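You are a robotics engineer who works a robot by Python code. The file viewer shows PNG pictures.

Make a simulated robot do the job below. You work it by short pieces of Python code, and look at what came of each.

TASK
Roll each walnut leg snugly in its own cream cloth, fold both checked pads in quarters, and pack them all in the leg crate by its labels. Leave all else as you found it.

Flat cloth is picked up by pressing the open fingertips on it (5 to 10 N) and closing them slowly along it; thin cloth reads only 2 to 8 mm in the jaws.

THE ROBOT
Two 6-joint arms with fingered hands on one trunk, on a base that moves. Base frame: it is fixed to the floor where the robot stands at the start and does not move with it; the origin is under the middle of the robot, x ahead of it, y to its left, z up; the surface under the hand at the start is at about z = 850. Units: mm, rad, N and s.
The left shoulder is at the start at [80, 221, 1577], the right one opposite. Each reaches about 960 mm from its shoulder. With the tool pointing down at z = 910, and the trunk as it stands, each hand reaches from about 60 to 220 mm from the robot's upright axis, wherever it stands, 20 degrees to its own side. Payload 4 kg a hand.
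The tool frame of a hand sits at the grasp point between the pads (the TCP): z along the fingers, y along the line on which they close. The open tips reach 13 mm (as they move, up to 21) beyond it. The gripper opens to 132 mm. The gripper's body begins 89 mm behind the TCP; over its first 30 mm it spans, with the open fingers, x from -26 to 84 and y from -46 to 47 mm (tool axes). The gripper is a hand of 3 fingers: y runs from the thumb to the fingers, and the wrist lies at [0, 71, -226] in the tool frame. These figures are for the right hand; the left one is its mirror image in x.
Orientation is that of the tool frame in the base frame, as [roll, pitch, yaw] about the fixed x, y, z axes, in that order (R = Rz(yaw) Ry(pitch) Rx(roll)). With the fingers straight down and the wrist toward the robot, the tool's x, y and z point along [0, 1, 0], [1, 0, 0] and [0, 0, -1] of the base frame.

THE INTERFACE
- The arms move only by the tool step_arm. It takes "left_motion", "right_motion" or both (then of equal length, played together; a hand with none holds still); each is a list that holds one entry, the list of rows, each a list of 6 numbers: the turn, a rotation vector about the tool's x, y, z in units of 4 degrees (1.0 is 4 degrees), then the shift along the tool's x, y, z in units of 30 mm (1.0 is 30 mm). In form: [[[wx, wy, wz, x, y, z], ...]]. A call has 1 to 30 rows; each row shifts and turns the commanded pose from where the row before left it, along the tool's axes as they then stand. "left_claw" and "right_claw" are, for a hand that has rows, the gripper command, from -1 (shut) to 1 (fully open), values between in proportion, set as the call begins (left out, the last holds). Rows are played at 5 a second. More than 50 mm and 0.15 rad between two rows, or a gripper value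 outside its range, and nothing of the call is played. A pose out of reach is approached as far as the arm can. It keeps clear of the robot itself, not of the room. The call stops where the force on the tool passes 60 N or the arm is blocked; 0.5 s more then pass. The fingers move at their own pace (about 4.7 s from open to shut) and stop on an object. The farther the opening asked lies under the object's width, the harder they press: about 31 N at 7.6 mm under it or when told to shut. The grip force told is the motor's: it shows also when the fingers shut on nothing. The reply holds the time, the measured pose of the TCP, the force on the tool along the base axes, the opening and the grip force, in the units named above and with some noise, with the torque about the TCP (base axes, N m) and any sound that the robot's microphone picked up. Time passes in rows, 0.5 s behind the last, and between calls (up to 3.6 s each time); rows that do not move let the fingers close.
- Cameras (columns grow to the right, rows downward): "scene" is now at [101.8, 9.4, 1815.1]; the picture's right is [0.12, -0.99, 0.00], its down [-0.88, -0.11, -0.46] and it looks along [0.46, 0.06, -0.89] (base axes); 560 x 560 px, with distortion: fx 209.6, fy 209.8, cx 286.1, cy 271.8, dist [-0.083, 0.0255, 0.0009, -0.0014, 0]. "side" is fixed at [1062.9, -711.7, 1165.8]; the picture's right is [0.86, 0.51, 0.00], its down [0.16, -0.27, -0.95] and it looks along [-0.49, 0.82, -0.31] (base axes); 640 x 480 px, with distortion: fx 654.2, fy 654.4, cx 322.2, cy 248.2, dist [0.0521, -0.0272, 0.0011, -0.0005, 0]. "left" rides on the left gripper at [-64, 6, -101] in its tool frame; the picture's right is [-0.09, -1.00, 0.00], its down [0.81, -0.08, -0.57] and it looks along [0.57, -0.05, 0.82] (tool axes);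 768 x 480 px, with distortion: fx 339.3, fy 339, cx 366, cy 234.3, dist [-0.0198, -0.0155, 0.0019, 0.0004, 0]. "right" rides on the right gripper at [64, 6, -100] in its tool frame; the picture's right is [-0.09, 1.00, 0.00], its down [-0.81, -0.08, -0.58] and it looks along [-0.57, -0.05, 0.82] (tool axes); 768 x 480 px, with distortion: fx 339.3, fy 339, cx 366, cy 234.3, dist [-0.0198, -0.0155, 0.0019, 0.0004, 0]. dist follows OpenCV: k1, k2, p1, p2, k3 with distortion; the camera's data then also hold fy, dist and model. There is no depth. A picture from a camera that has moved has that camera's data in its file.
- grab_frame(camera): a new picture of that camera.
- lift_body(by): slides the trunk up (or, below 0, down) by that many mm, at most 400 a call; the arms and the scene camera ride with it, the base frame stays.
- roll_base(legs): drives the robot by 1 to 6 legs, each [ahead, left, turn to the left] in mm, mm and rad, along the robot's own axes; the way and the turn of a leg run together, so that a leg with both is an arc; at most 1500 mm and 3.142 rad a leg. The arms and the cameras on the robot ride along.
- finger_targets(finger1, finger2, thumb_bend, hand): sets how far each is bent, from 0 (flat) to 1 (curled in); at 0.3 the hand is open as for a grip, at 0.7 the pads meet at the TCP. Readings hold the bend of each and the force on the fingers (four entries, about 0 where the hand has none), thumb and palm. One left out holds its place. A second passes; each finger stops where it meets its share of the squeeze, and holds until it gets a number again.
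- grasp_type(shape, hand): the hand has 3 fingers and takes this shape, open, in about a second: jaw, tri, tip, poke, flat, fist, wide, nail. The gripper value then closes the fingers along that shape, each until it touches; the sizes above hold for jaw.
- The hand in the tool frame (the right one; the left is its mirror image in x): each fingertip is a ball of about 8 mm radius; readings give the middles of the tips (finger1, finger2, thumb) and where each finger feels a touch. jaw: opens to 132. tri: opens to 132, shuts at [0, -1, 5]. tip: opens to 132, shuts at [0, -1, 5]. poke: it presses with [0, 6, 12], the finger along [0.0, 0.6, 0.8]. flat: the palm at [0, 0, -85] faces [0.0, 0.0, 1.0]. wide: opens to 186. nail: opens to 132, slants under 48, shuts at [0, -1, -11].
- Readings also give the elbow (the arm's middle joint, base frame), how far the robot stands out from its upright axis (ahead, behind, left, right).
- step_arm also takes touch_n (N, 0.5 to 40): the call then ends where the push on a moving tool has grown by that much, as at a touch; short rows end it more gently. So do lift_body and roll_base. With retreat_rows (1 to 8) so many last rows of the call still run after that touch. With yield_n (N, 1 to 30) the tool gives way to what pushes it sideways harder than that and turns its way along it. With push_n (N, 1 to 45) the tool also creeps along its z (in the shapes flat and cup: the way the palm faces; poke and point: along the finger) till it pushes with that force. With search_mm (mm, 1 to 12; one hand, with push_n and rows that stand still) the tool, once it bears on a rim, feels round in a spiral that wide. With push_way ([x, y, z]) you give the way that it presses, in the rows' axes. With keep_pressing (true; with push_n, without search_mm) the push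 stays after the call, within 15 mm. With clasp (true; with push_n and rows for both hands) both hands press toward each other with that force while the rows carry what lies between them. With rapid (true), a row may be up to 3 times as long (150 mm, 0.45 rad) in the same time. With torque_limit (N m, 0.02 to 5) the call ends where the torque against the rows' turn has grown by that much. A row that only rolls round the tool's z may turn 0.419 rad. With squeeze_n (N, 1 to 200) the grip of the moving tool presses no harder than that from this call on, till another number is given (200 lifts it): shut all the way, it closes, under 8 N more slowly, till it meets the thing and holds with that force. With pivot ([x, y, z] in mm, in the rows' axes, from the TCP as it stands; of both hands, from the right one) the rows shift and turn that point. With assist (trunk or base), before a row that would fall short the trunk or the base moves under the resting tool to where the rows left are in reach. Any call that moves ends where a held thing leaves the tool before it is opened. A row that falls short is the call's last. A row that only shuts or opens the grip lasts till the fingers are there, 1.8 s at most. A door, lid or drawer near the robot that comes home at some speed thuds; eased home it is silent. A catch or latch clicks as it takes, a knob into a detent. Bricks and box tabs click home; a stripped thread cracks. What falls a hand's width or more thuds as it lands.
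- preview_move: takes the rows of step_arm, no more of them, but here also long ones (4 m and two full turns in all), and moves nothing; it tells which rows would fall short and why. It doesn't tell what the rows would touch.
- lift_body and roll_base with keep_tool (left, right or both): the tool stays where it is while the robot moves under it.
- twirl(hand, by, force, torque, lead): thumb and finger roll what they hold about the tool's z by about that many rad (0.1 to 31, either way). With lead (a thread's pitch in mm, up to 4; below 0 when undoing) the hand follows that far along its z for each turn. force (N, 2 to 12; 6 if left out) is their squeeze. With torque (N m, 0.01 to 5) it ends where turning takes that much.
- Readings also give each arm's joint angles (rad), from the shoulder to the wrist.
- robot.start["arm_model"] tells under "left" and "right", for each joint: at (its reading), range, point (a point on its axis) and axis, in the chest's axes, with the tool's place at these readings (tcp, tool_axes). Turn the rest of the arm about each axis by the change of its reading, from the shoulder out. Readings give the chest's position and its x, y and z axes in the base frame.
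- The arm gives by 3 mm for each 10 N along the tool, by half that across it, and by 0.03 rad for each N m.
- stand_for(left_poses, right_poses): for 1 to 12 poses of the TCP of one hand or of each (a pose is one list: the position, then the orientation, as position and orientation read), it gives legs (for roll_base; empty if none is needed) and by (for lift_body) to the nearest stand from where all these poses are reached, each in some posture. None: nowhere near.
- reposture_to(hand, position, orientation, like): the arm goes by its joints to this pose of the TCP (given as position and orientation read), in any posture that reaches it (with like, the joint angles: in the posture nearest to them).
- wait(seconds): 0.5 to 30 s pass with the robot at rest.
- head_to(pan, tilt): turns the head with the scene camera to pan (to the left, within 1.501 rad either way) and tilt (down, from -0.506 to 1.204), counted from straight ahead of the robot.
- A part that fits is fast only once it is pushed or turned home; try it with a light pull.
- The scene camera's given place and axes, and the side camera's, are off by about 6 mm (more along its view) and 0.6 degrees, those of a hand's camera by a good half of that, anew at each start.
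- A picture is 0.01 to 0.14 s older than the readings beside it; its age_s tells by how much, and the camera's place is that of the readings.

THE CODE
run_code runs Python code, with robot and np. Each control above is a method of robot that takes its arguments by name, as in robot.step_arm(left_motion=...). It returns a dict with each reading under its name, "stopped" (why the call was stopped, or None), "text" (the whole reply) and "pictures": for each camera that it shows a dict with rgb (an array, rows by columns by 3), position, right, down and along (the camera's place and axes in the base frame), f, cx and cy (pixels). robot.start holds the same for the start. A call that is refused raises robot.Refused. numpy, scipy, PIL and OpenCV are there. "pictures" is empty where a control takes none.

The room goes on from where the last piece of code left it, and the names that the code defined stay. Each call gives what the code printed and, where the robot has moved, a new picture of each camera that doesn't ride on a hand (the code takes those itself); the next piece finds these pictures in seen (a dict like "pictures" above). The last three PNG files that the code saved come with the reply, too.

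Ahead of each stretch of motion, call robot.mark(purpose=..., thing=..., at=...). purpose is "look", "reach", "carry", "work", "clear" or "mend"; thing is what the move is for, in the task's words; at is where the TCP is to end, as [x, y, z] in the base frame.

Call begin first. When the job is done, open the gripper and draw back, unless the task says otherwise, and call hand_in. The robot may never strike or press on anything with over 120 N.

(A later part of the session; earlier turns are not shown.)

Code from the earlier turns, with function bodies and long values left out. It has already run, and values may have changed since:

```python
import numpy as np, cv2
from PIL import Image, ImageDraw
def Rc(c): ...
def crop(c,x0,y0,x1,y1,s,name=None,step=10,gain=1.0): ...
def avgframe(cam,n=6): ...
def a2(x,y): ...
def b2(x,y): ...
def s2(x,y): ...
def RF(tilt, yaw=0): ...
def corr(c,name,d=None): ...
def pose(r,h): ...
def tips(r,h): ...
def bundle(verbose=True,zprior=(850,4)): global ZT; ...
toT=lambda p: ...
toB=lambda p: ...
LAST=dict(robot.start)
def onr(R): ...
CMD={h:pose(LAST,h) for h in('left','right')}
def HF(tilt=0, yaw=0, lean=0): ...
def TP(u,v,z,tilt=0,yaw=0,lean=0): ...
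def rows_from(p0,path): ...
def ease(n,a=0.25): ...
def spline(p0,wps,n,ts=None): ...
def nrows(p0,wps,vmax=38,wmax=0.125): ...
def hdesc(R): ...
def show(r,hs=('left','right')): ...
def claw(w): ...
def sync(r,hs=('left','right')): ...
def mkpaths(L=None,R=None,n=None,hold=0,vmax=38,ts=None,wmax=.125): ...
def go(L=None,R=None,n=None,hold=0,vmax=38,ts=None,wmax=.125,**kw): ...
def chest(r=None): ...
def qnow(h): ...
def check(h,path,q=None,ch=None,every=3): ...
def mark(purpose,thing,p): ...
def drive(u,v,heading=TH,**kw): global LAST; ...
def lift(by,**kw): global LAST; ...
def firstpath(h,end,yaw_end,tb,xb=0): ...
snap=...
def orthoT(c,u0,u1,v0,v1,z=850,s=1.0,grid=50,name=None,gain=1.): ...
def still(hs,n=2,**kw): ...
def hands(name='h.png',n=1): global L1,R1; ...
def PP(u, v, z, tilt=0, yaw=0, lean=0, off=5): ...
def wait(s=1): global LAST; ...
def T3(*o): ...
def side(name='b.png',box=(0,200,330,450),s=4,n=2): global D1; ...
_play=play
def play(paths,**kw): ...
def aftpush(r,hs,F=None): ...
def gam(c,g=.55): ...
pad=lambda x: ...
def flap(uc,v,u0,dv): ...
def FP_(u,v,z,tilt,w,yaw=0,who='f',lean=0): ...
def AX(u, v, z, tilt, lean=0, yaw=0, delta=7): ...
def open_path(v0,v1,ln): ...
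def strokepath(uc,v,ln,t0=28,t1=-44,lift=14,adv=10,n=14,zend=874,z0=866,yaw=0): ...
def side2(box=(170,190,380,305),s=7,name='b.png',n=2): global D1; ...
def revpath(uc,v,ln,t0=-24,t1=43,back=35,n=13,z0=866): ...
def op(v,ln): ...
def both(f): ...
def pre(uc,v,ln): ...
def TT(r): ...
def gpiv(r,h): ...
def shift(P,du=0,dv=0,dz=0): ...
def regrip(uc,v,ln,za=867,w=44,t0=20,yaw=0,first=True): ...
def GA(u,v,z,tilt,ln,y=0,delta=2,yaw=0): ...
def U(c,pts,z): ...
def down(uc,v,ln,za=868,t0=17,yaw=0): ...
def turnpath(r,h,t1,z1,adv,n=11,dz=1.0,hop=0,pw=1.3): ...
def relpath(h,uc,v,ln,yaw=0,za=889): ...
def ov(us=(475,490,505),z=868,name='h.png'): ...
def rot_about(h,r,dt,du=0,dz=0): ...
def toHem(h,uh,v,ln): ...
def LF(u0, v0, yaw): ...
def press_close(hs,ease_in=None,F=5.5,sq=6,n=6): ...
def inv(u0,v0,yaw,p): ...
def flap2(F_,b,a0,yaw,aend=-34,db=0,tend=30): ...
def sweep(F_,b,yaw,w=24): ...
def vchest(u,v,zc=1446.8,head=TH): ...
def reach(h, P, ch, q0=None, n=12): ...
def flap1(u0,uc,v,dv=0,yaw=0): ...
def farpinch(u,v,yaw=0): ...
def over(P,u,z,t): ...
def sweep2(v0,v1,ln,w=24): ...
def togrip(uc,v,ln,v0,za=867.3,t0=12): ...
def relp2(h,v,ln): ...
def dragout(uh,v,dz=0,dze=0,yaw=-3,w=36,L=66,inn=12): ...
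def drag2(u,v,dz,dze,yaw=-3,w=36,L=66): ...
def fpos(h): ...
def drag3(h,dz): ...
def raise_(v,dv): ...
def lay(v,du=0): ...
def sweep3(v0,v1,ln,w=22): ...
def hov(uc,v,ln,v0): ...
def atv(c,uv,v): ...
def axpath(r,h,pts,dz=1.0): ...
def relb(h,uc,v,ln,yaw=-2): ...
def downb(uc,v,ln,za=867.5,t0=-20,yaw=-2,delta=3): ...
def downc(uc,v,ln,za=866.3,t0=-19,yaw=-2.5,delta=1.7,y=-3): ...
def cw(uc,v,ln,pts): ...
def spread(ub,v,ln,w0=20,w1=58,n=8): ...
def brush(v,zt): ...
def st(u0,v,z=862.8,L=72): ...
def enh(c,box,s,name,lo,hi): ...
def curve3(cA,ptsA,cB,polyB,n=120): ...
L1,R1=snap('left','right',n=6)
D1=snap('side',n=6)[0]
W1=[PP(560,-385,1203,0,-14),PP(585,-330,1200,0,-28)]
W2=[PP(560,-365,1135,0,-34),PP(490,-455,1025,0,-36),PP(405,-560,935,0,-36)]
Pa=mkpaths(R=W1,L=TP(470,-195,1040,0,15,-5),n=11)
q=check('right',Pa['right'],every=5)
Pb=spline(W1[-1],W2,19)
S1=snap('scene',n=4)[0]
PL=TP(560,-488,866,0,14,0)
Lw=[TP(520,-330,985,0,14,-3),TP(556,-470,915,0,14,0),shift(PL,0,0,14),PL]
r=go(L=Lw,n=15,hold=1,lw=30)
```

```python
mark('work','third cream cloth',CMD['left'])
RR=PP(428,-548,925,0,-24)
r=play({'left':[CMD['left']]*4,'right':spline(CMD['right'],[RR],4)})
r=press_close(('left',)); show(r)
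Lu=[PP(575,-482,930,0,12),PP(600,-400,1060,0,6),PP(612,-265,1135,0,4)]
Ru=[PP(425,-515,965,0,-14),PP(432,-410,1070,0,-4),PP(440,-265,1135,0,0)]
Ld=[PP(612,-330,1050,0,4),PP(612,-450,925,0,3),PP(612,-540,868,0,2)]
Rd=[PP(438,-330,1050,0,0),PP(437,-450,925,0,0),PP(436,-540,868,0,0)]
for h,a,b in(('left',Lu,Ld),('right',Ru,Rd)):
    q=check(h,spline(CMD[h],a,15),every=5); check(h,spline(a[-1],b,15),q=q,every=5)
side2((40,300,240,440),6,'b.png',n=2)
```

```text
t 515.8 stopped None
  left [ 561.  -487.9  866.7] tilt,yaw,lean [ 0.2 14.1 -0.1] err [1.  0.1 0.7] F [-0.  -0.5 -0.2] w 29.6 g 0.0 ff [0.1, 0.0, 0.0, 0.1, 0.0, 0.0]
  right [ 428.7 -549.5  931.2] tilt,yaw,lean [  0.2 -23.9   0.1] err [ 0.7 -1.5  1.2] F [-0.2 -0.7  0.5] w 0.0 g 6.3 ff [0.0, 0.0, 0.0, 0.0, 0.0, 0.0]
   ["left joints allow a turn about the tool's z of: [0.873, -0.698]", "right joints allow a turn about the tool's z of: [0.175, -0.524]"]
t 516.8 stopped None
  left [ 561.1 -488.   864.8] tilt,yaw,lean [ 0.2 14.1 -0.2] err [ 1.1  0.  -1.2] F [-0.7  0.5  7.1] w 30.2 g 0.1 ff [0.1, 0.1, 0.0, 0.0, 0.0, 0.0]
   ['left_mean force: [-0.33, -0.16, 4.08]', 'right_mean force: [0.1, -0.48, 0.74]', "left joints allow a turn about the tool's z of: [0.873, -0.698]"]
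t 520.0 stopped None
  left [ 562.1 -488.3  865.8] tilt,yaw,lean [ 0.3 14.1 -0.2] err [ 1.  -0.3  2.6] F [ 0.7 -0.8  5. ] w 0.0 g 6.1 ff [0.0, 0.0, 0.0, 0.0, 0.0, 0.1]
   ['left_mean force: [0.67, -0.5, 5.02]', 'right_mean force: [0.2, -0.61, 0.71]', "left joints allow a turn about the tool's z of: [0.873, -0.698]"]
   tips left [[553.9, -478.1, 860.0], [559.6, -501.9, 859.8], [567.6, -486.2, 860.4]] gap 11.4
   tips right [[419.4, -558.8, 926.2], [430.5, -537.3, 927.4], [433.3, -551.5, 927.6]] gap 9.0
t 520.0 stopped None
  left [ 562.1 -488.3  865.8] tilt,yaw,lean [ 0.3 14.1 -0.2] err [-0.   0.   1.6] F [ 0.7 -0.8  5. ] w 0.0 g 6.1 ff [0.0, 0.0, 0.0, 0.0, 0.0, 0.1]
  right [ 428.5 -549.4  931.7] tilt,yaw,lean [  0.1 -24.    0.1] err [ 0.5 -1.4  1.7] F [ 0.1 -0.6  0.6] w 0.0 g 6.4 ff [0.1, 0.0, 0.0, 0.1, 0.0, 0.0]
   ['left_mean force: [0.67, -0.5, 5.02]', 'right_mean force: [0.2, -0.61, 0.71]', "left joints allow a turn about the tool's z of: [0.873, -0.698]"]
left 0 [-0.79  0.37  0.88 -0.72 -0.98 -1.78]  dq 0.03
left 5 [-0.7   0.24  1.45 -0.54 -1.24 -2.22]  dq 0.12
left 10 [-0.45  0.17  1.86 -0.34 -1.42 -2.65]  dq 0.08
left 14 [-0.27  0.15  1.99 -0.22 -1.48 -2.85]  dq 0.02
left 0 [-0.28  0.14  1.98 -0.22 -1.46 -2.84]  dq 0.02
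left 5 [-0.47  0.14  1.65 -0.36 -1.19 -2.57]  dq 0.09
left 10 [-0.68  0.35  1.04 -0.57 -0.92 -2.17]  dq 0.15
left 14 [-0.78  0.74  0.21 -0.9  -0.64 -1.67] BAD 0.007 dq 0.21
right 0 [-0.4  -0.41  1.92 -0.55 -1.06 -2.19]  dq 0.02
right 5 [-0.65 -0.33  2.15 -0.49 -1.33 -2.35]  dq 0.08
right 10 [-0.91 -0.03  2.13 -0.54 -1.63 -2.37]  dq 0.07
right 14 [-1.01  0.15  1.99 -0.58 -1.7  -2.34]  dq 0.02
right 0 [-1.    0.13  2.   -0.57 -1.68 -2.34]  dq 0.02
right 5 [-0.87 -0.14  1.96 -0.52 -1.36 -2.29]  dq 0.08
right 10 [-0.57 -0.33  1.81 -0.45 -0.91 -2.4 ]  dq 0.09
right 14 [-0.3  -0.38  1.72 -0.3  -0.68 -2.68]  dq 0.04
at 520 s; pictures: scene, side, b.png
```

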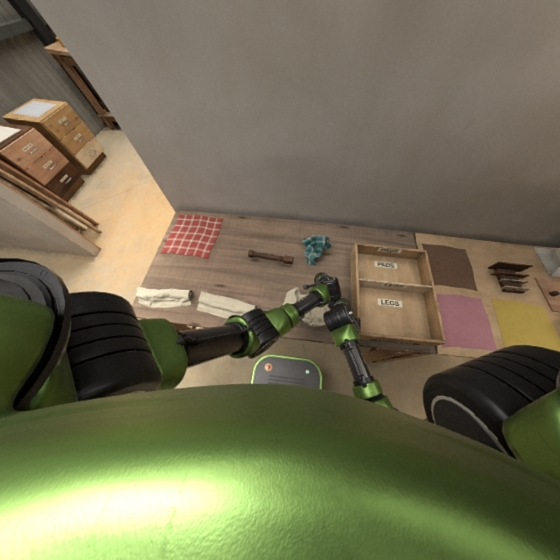

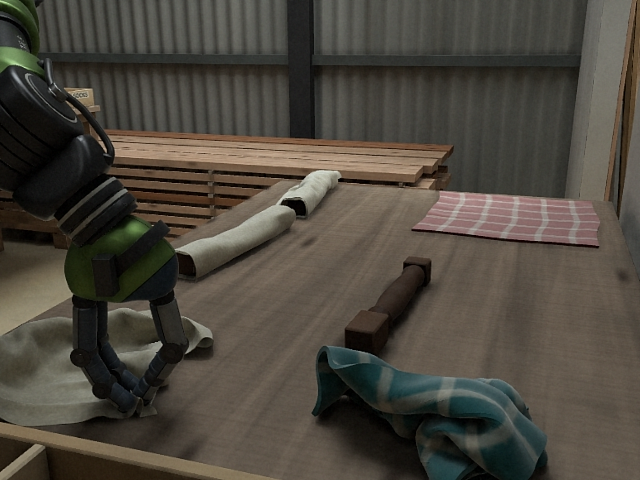

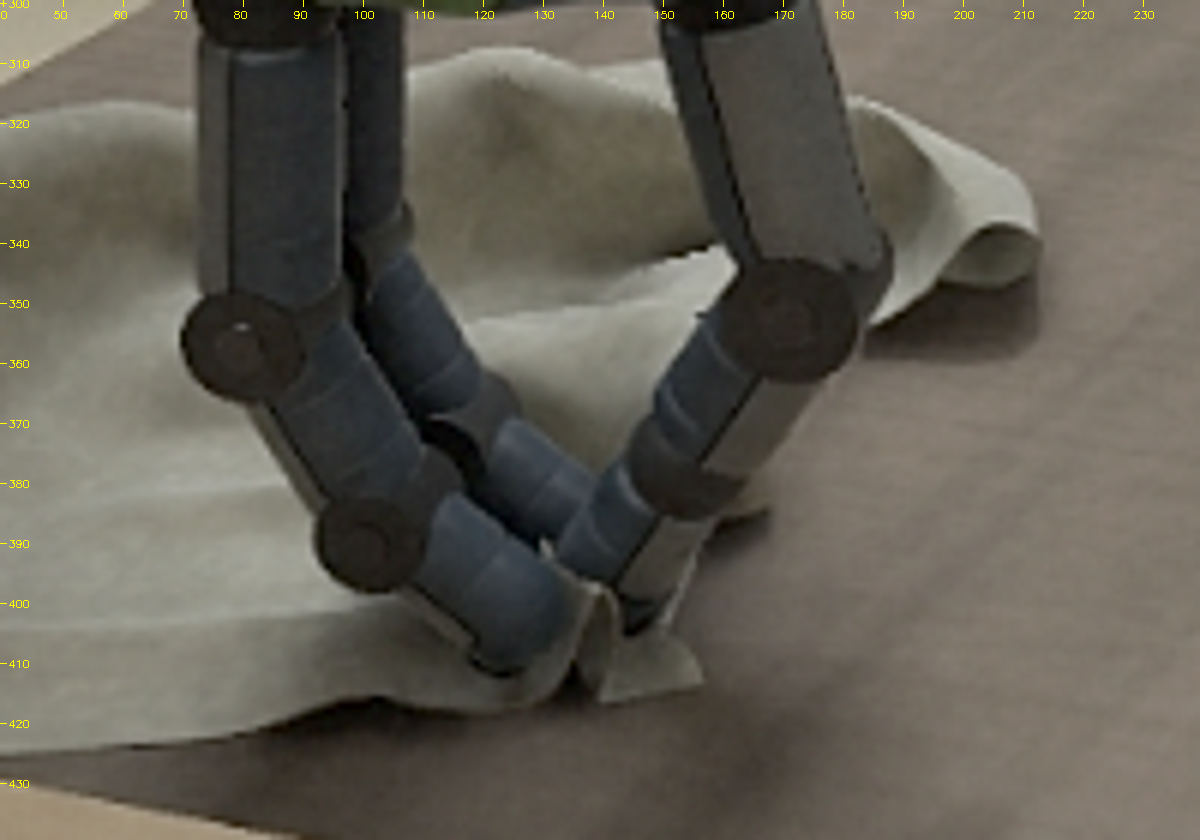

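```python
Lu[-1]=PP(612,-262,1138,0,4); Ru[-1]=PP(440,-262,1138,0,0)
mark('carry','third cream cloth',Ru[-1])
r=go(L=Lu,R=Ru,n=20,hold=2,ts=[0,1,2.3,3.6]); show(r); TT(r)
hands(n=2); side2((60,20,330,340),3.2,'b.png',n=2)
```

```text
t 523.0 stopped None
  left [ 596.7 -403.4 1059.3] tilt,yaw,lean [ 0.2  6.3 -0. ] err [ -15.3 -141.4  -83.7] F [-0.1 -0.8 -0.4] w 0.0 g 5.5 ff [0.0, 0.1, 0.1, 0.0, 0.0, 0.1]
  right [ 430.1 -432.  1060. ] tilt,yaw,lean [ 0.2 -5.7 -0.1] err [  -9.9 -170.   -83. ] F [ 1.  -0.9  0.8] w 0.0 g 6.0 ff [0.0, 0.0, 0.1, 0.1, 0.0, 0.1]
   ['right hand out of reach, approached as far as the arm can: row 12 (row 12: the arm would meet the other arm; short by 20.0 mm and 0.017 rad)', "left joints allow a turn about the tool's z of: [0.349, -0.175]", "right joints allow a turn about the tool's z of: [0.175, -0.524]"]
t 523.0 stopped None
  left [ 596.7 -403.4 1059.3] tilt,yaw,lean [ 0.2  6.3 -0. ] err [ -15.3 -141.4  -83.7] F [-0.1 -0.8 -0.4] w 0.0 g 5.5 ff [0.0, 0.1, 0.1, 0.0, 0.0, 0.1]
  right [ 430.1 -432.  1060. ] tilt,yaw,lean [ 0.2 -5.7 -0.1] err [  -9.9 -170.   -83. ] F [ 1.  -0.9  0.8] w 0.0 g 6.0 ff [0.0, 0.0, 0.1, 0.1, 0.0, 0.1]
   ['right hand out of reach, approached as far as the arm can: row 12 (row 12: the arm would meet the other arm; short by 20.0 mm and 0.017 rad)', "left joints allow a turn about the tool's z of: [0.349, -0.175]", "right joints allow a turn about the tool's z of: [0.175, -0.524]"]
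   tips left [[589.9, -392.2, 1053.6], [592.3, -416.5, 1053.3], [602.4, -402.1, 1053.9]] gap 11.4
   tips right [[424.4, -443.8, 1054.5], [428.2, -420.0, 1055.7], [435.3, -432.5, 1055.9]] gap 9.0
at 523 s; pictures: scene, side, h.png, b.png
```

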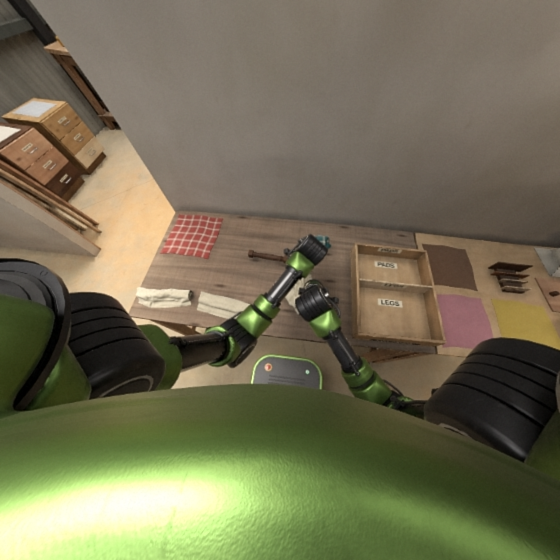

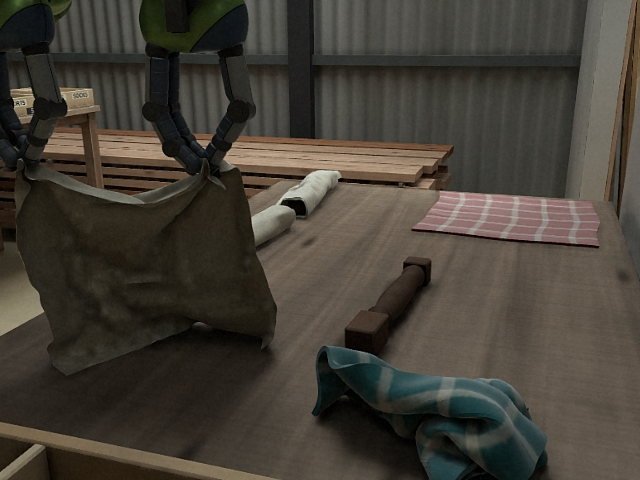

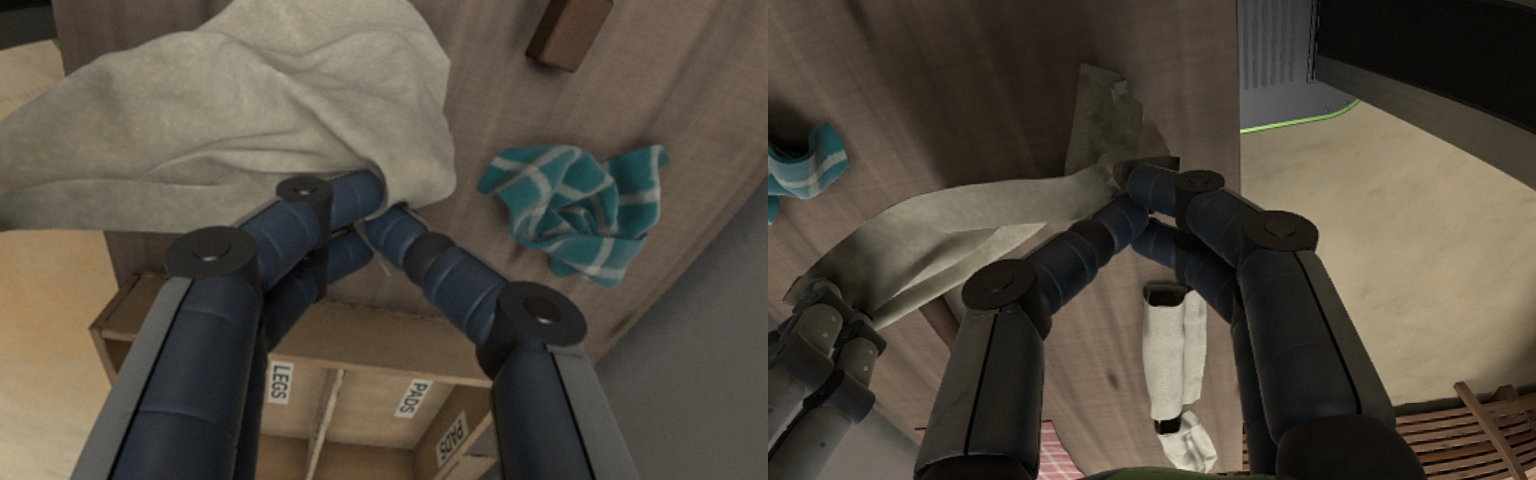

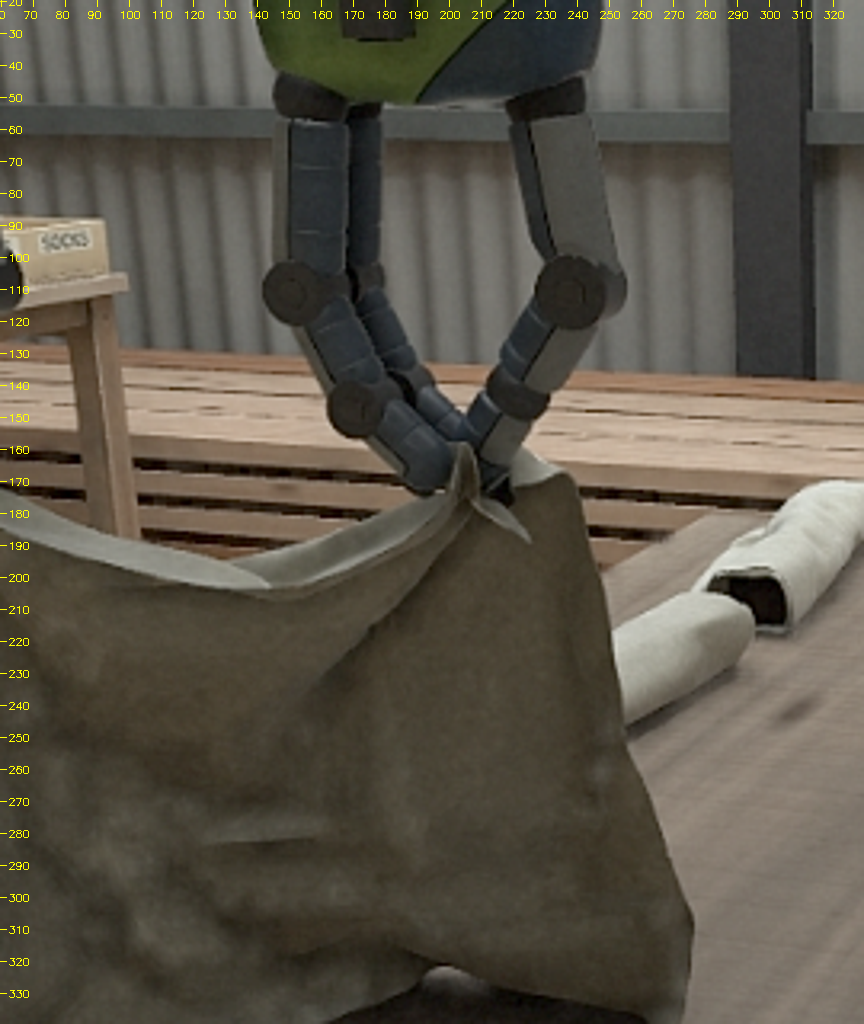

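```python
print(r['text'][1450:]); print([k for k in r.keys()])
pv=robot.preview_move(left_motion=[[[0,0,0,0,0,0]]],right_motion=[[[0,0,0,0,0,0]]]); print(pv['text'])
```

```text
.2191, 0.9757, 0.0004], [0.0014, -0.0001, 1.0]]
head pan, tilt: [0.12, 1.089]
['stopped', 'text', 'clock', 'left_position', 'left_orientation', 'left_wrist_force', 'left_ft_torque', 'left_gripper_width', 'left_grip_force', 'left_shape', 'left_bend', 'left_finger forces', 'left_fingertips', 'left_joint angles', 'left_elbow', 'right_position', 'right_orientation', 'right_wrist_force', 'right_ft_torque', 'right_gripper_width', 'right_grip_force', 'right_shape', 'right_bend', 'right_finger forces', 'right_fingertips', 'right_joint angles', 'right_elbow', 'right hand out of reach, approached as far as the arm can', "left joints allow a turn about the tool's z of", "right joints allow a turn about the tool's z of", 'trunk travel left (down, up)', 'robot x, y, heading', 'stands out', 'chest position', 'chest axes', 'head pan, tilt', 'pictures']
every row is in reach
left fingertips at the last pose, as now bent (base frame): [[663.0, -252.0, 1053.0], [670.0, -275.0, 1053.0], [677.0, -260.0, 1054.0]]
right fingertips at the last pose, as now bent (base frame): [[511.0, -338.0, 1054.0], [510.0, -314.0, 1055.0], [520.0, -325.0, 1056.0]]
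at 523 s; pictures: scene, side
```

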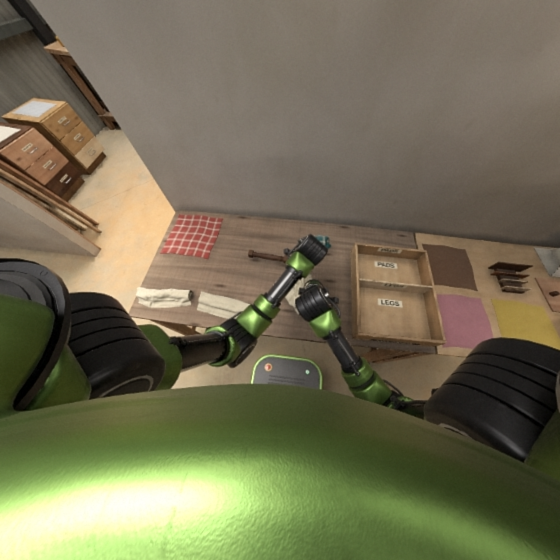

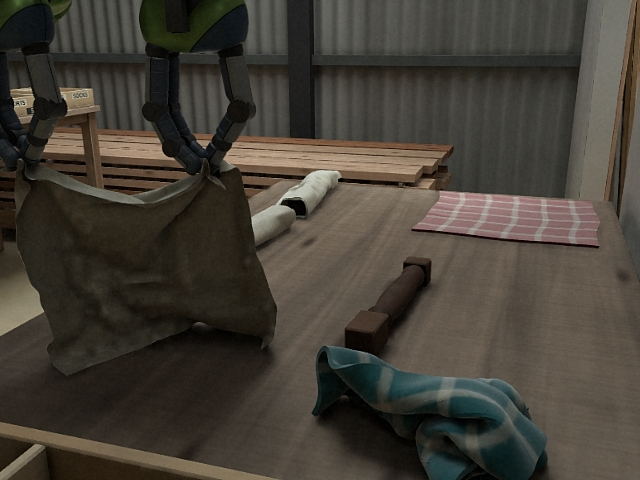

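```python
sync(r)
_play0=_play
def _play(paths,**kw):
    r=_play0(paths,**kw)
    if not kw.get('preview') and any('out of reach' in k for k in r):
        sync(r,list(paths)); r['stopped']=r['stopped'] or 'short'
    return r
def pv(L=None,R=None,n=14,ts=None):
    P=mkpaths(L,R,n,ts=ts); a={h+'_motion':[rows_from(CMD[h],p)] for h,p in P.items()}
    t=robot.preview_move(**a)['text']; print('  ',[l for l in t.split('\n') if 'fingertips' not in l])
for tr,tl,dv,vv in((15,-8,20,-275),(20,-10,30,-275),(25,-10,20,-275),(15,-12,45,-275)):
    Lu=[PP(612,vv+dv/2,1135,tl,8),PP(612,-420+dv/3,985,tl*.8,5),PP(612,-500,905,tl*.4,3)]; Ru=[PP(440,vv-dv/2,1135,tr,0),PP(438,-420-dv/3,985,tr*.8,0),PP(437,-500,905,tr*.4,0)]
    print(tr,tl,dv); pv(Lu,Ru,n=26)
```

```text
15 -8 20
   ['right hand would fall short: row 6, 7 (row 6: the arm would meet the other arm; short by 12.0 mm and 0.017 rad; another posture of the arm reaches the last pose; with assist the robot looks for a place from which the rows are in reach)']
20 -10 30
   ['every row is in reach']
25 -10 20
   ['right hand would fall short: row 8 (row 8: the arm would meet the other arm; short by 9.0 mm and 0.035 rad; another posture of the arm reaches the last pose; with assist the robot looks for a place from which the rows are in reach)']
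15 -12 45
   ['every row is in reach']
at 523 s; pictures: scene, side
```

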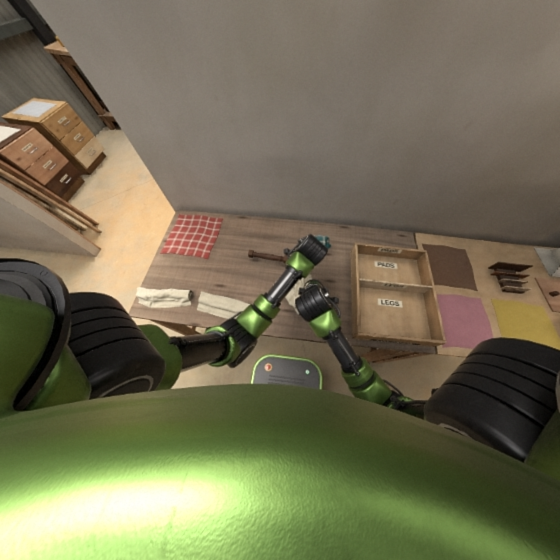

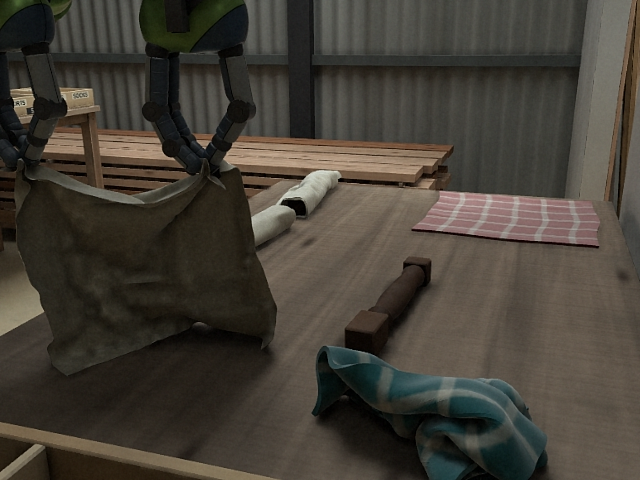

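```python
show(LAST); TT(LAST)
S,Dd=snap('scene','side',n=2)
Image.fromarray(S['rgb']).resize((1120,1120),Image.BICUBIC).save('a.png')
Image.fromarray(gam(Dd,.7)['rgb']).resize((1280,960),Image.BICUBIC).save('b.png')
hands()
print(LAST['chest position'], LAST['robot x, y, heading'])
```

```text
t 523.0 stopped None
  left [ 596.7 -403.4 1059.3] tilt,yaw,lean [ 0.2  6.3 -0. ] err [0. 0. 0.] F [-0.1 -0.8 -0.4] w 0.0 g 5.5 ff [0.0, 0.1, 0.1, 0.0, 0.0, 0.1]
  right [ 430.1 -432.  1060. ] tilt,yaw,lean [ 0.2 -5.7 -0.1] err [0. 0. 0.] F [ 1.  -0.9  0.8] w 0.0 g 6.0 ff [0.0, 0.0, 0.1, 0.1, 0.0, 0.1]
   ['right hand out of reach, approached as far as the arm can: row 12 (row 12: the arm would meet the other arm; short by 20.0 mm and 0.017 rad)', "left joints allow a turn about the tool's z of: [0.349, -0.175]", "right joints allow a turn about the tool's z of: [0.175, -0.524]"]
   tips left [[589.9, -392.2, 1053.6], [592.3, -416.5, 1053.3], [602.4, -402.1, 1053.9]] gap 11.4
   tips right [[424.4, -443.8, 1054.5], [428.2, -420.0, 1055.7], [435.3, -432.5, 1055.9]] gap 9.0
[162.6, -354.2, 1577.2] [158.4, -356.1, 0.219]
at 523 s; pictures: a.png, b.png, h.png
```

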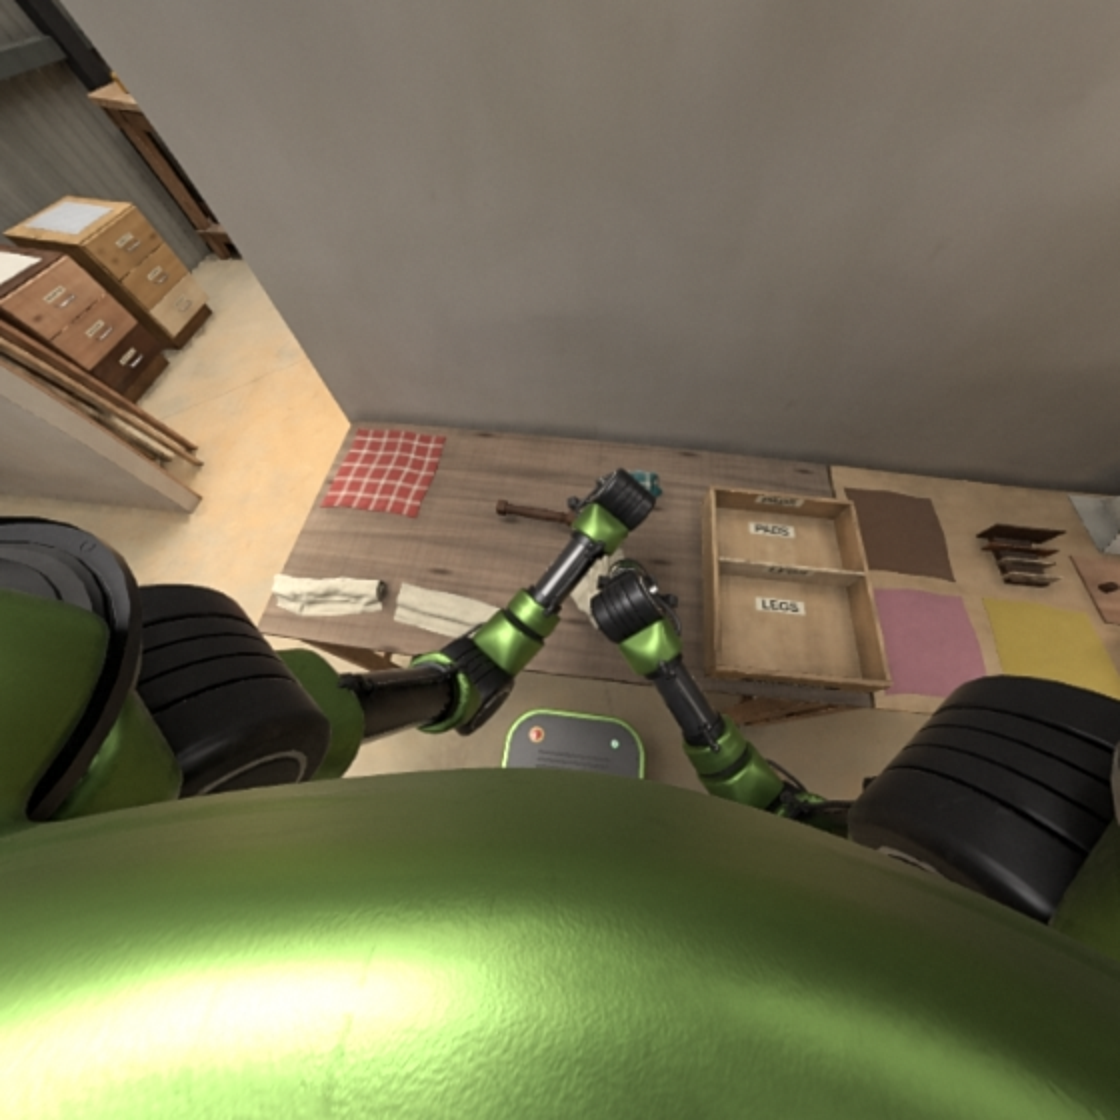

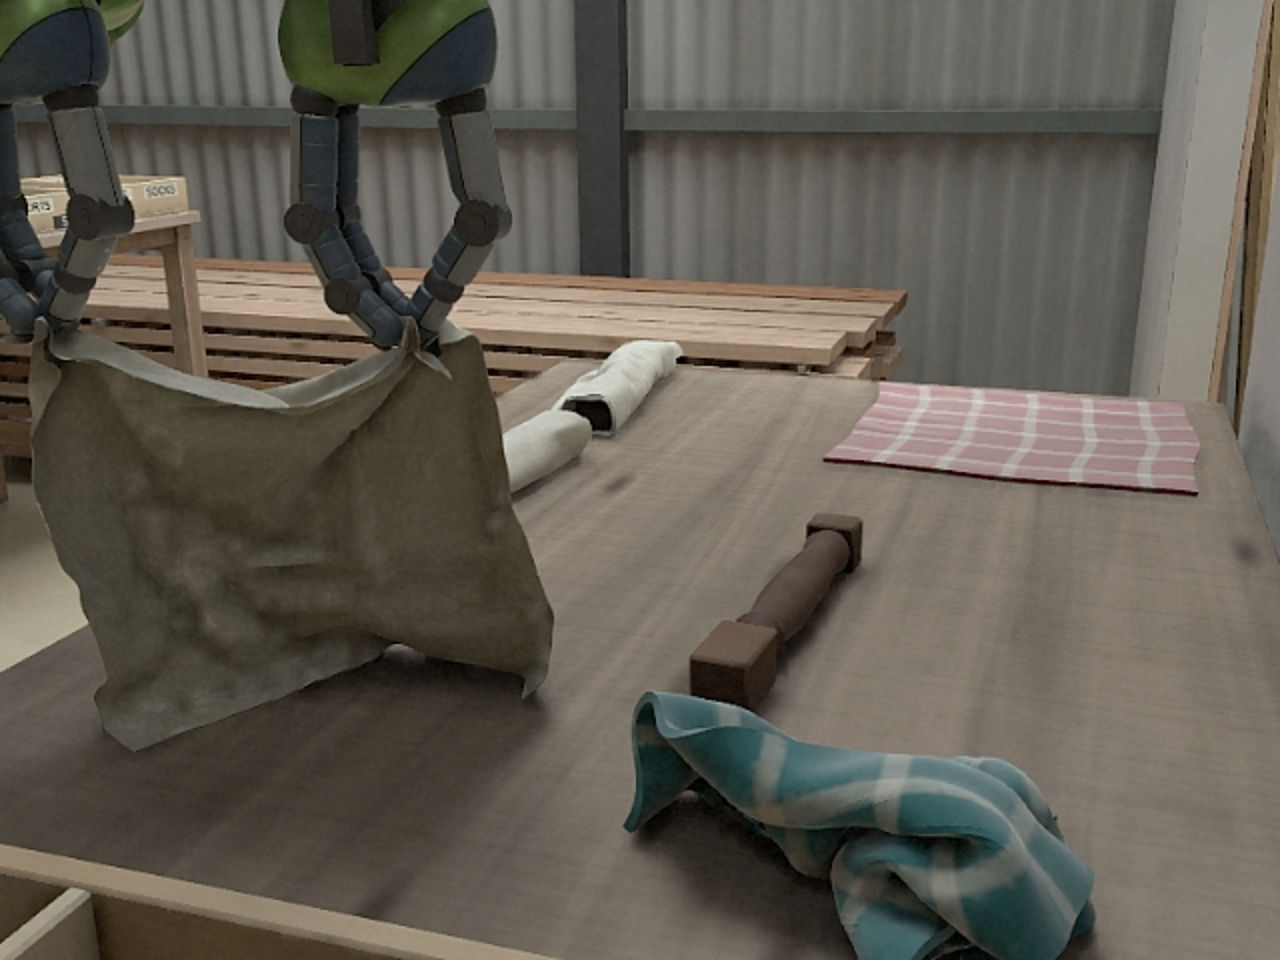

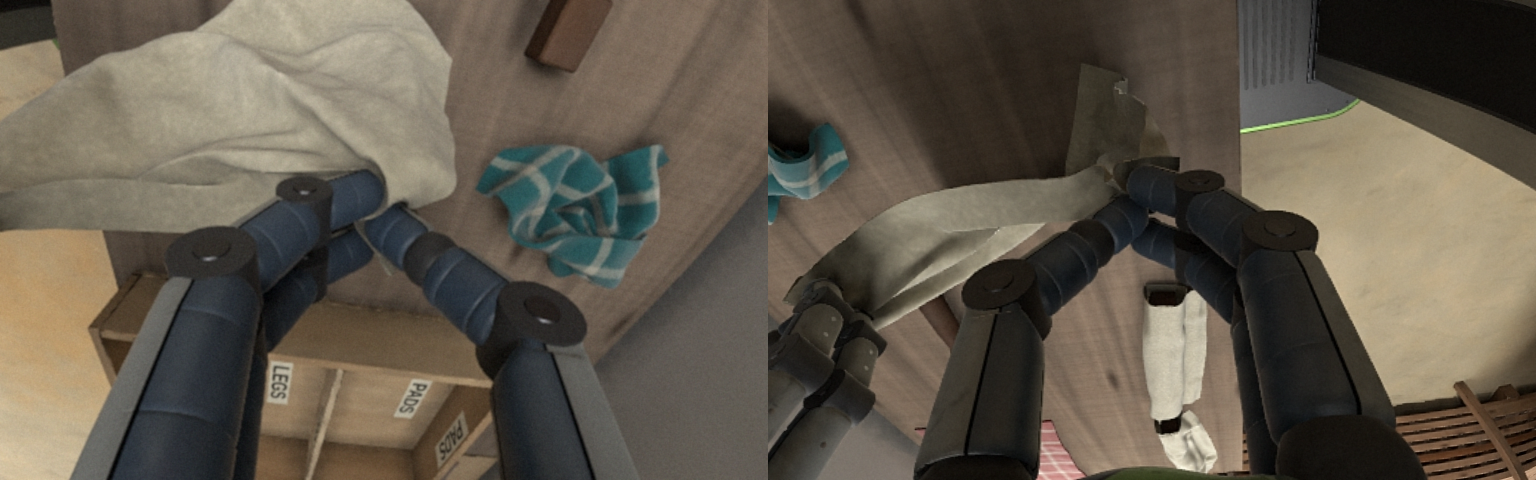

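```python
Lh=PP(612,-262,1135,-10,8); Rh=PP(440,-288,1135,20,0)
Lw=[PP(606,-345,1118,-7,7),Lh]; Rw=[PP(436,-373,1118,13,-2),Rh]
pv(Lw,Rw,12)
for p,q in zip(*mkpaths(Lw,Rw,12).values()):
    a=p[0]+5*p[1][:,2]; b=q[0]+5*q[1][:,2]; print(round(np.linalg.norm(a-b),1),end=' ')
```

```text
['every row is in reach']
169.1 169.5 170.0 170.7 171.3 172.0 172.8 173.3 173.6 173.8 173.9 174.0
at 523 s; pictures: scene, side
```

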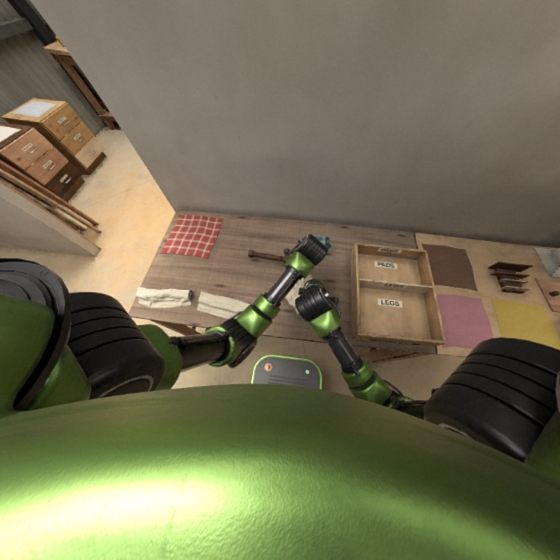

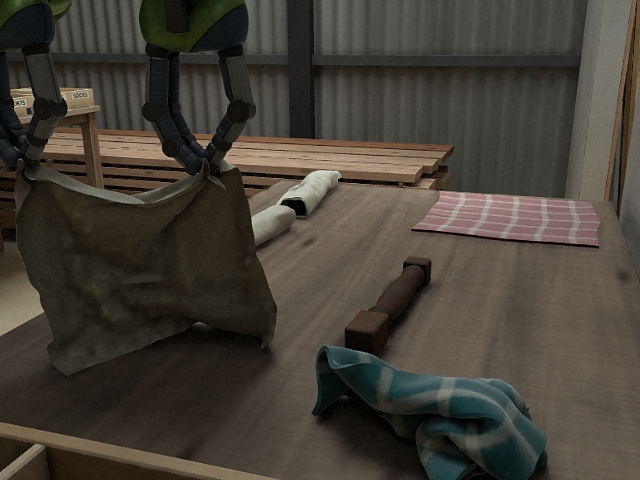

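```python
mark('work','third cream cloth',Lh)
r=go(Lw,Rw,n=12); TT(r)
side2((0,40,340,420),3,'b.png'); hands()
```

```text
t 527.0 stopped None
  left [ 613.4 -264.  1140.2] tilt,yaw,lean [-9.9  7.9 -0. ] err [ 0.5 -2.1  0.3] F [ 0.9 -0.9  0.1] w 0.0 g 6.0 ff [0.0, 0.0, 0.0, 0.0, 0.1, 0.0]
  right [ 438.4 -293.2 1140.5] tilt,yaw,lean [19.4 -0.1  0.2] err [ 0.1 -5.2  0.8] F [ 0.3 -1.4  0.3] w 0.0 g 6.2 ff [0.0, 0.1, 0.1, 0.1, 0.0, 0.0]
   ["left joints allow a turn about the tool's z of: [0.175, 0.0]", "right joints allow a turn about the tool's z of: [0.175, -0.175]"]
   tips left [[605.4, -253.1, 1135.5], [608.4, -277.3, 1135.3], [618.0, -262.6, 1133.9]] gap 11.4
   tips right [[436.0, -305.5, 1133.8], [436.9, -281.4, 1135.4], [444.7, -293.2, 1138.4]] gap 9.0
at 528 s; pictures: scene, side, b.png, h.png
```

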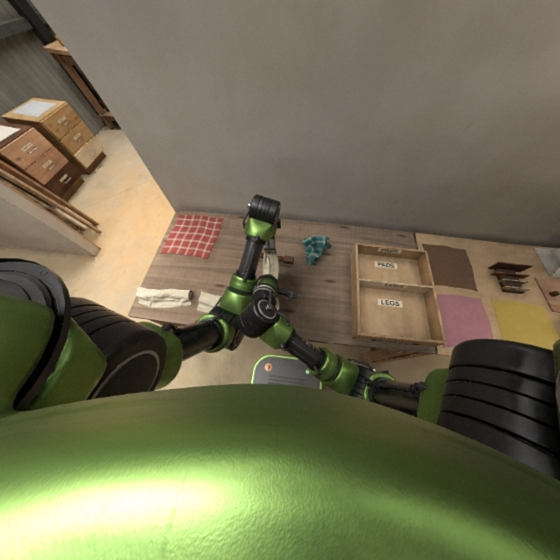

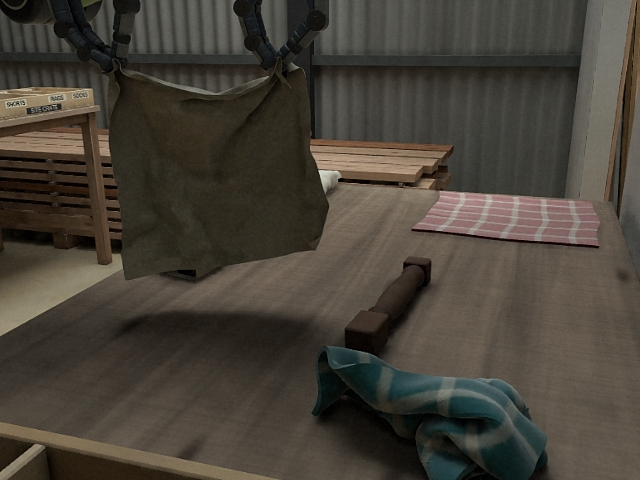

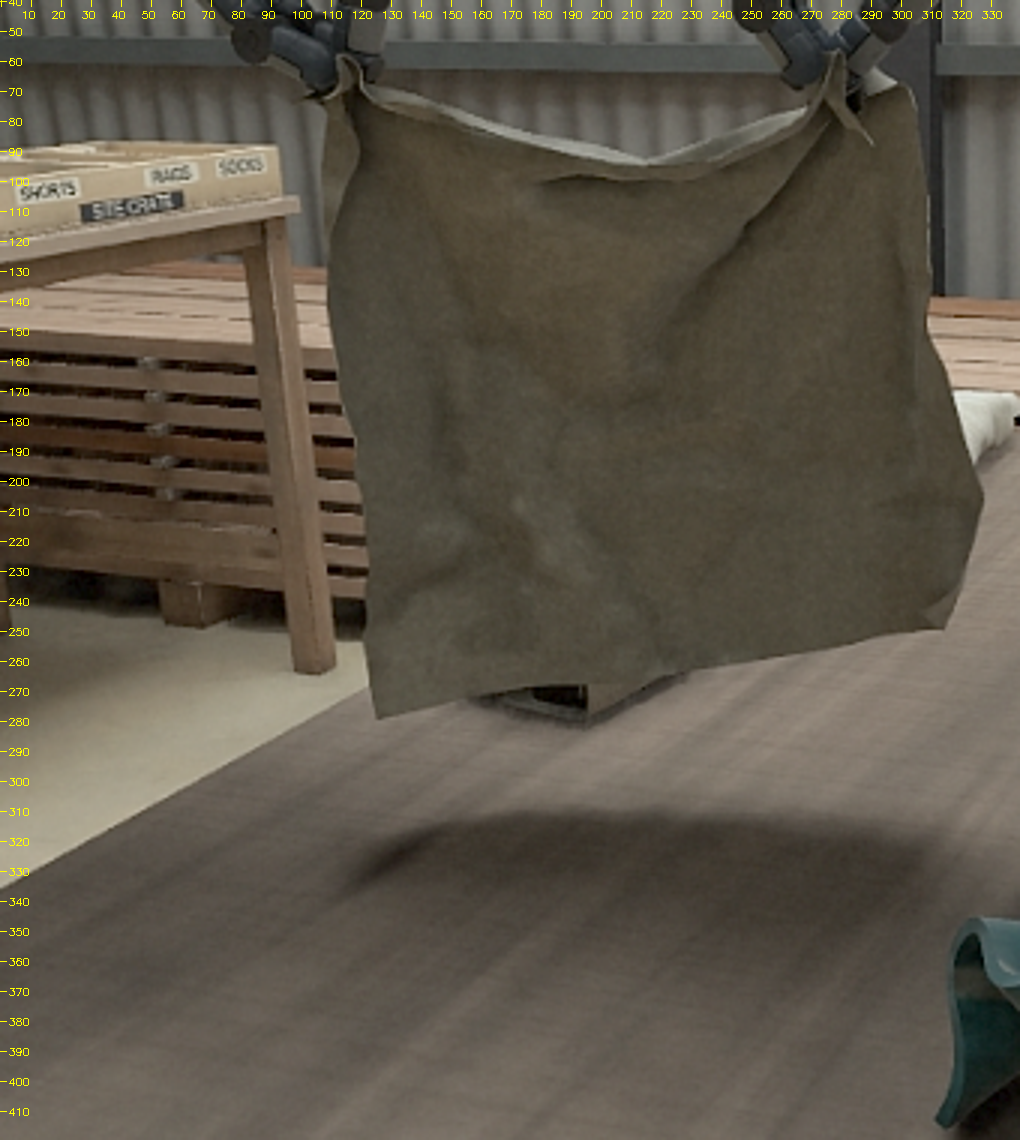

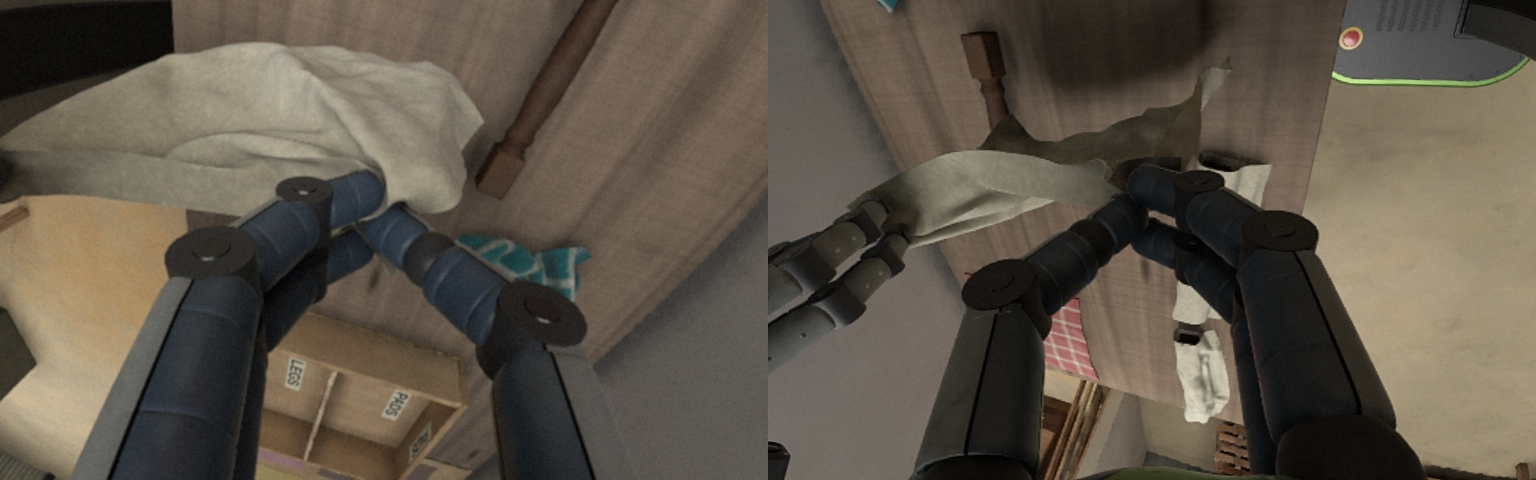

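```python
print(T3((D1,(126,278)),(R1,(462,58))))
print(T3((D1,(314,249)),(L1,(484,120))))
print(T3((D1,(327,205)),(L1,(484,120))))
Lw=[PP(612,-300,1085,-10,8),PP(612,-410,985,-8,5),PP(612,-505,905,-4,3)]; Rw=[PP(439,-322,1085,19,0),PP(438,-425,985,16,0),PP(437,-505,905,8,0)]
pv(Lw,Rw,18)
for p,q in zip(*mkpaths(Lw,Rw,18).values()):
    a=p[0]+5*p[1][:,2]; b=q[0]+5*q[1][:,2]; print(round(np.linalg.norm(a-b),1),end=' ')
```

```text
(array([ 434.5, -309. ,  889.8]), array([0.3, 0.3]))
(array([ 667. , -266.4,  935.7]), array([12.7, 12.7]))
(array([ 667.1, -253.1,  981.2]), array([2., 2.]))
   ['every row is in reach']
174.0 174.1 174.1 174.2 174.4 174.4 174.5 174.5 174.5 174.4 174.4 174.5 174.6 174.7 174.8 174.9 175.0 175.0
at 528 s; pictures: scene, side
```

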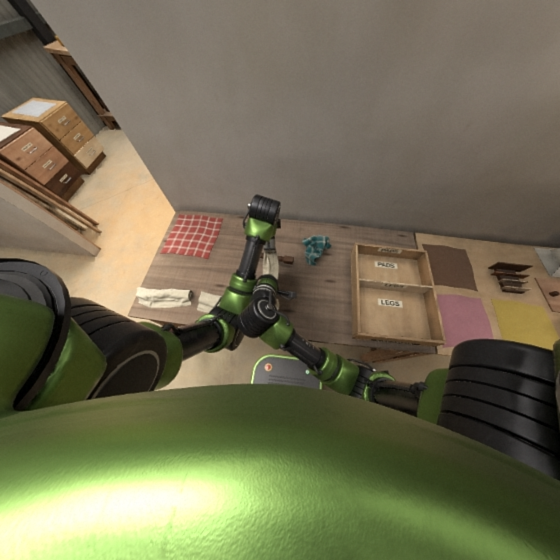

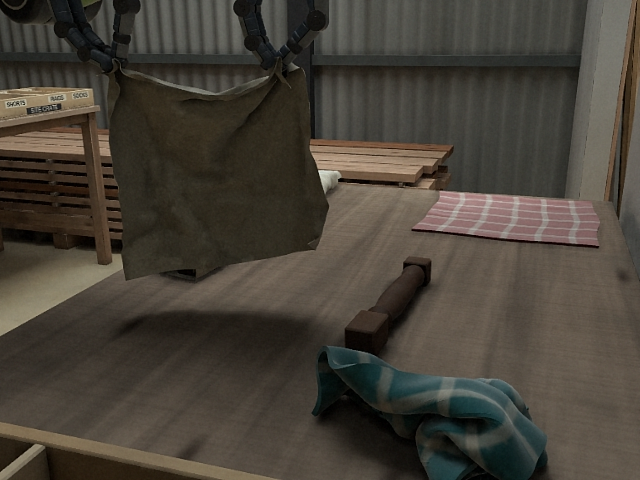

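```python
Lw=[PP(612,-274,1101,-10,8),PP(612,-345,1072,-9.5,7),PP(612,-430,1005,-8,5),PP(612,-510,912,-4,3)]
Rw=[PP(440,-298,1098,20,0),PP(439,-366,1070,18.5,0),PP(438,-444,1004,16,0),PP(438,-512,912,9,0)]
pv(Lw,Rw,22)
mark('work','third cream cloth',Rw[-1])
r=go(Lw,Rw,n=22); TT(r)
side2((0,200,340,460),3,'b.png'); hands()
```

```text
['every row is in reach']
t 533.6 stopped None
  left [ 613.  -512.7  917.3] tilt,yaw,lean [-4.1  2.7 -0. ] err [ 0.7 -2.7  0.3] F [ 0.3 -0.6  0.1] w 0.0 g 5.9 ff [0.0, 0.0, 0.0, 0.0, 0.1, 0.1]
  right [ 434.5 -517.   916.2] tilt,yaw,lean [8.6 0.  0.2] err [-2.7 -5.  -0.7] F [ 0.  -1.1  0.9] w 0.0 g 6.5 ff [0.0, 0.0, 0.0, 0.0, 0.1, 0.0]
   ["left joints allow a turn about the tool's z of: [0.524, -0.698]", "right joints allow a turn about the tool's z of: [1.222, -0.175]"]
   tips left [[606.5, -501.1, 912.0], [607.4, -525.4, 911.7], [618.4, -511.7, 911.5]] gap 11.4
   tips right [[430.9, -529.3, 910.1], [432.1, -505.2, 911.5], [440.3, -517.0, 912.9]] gap 9.0
at 534 s; pictures: scene, side, b.png, h.png
```

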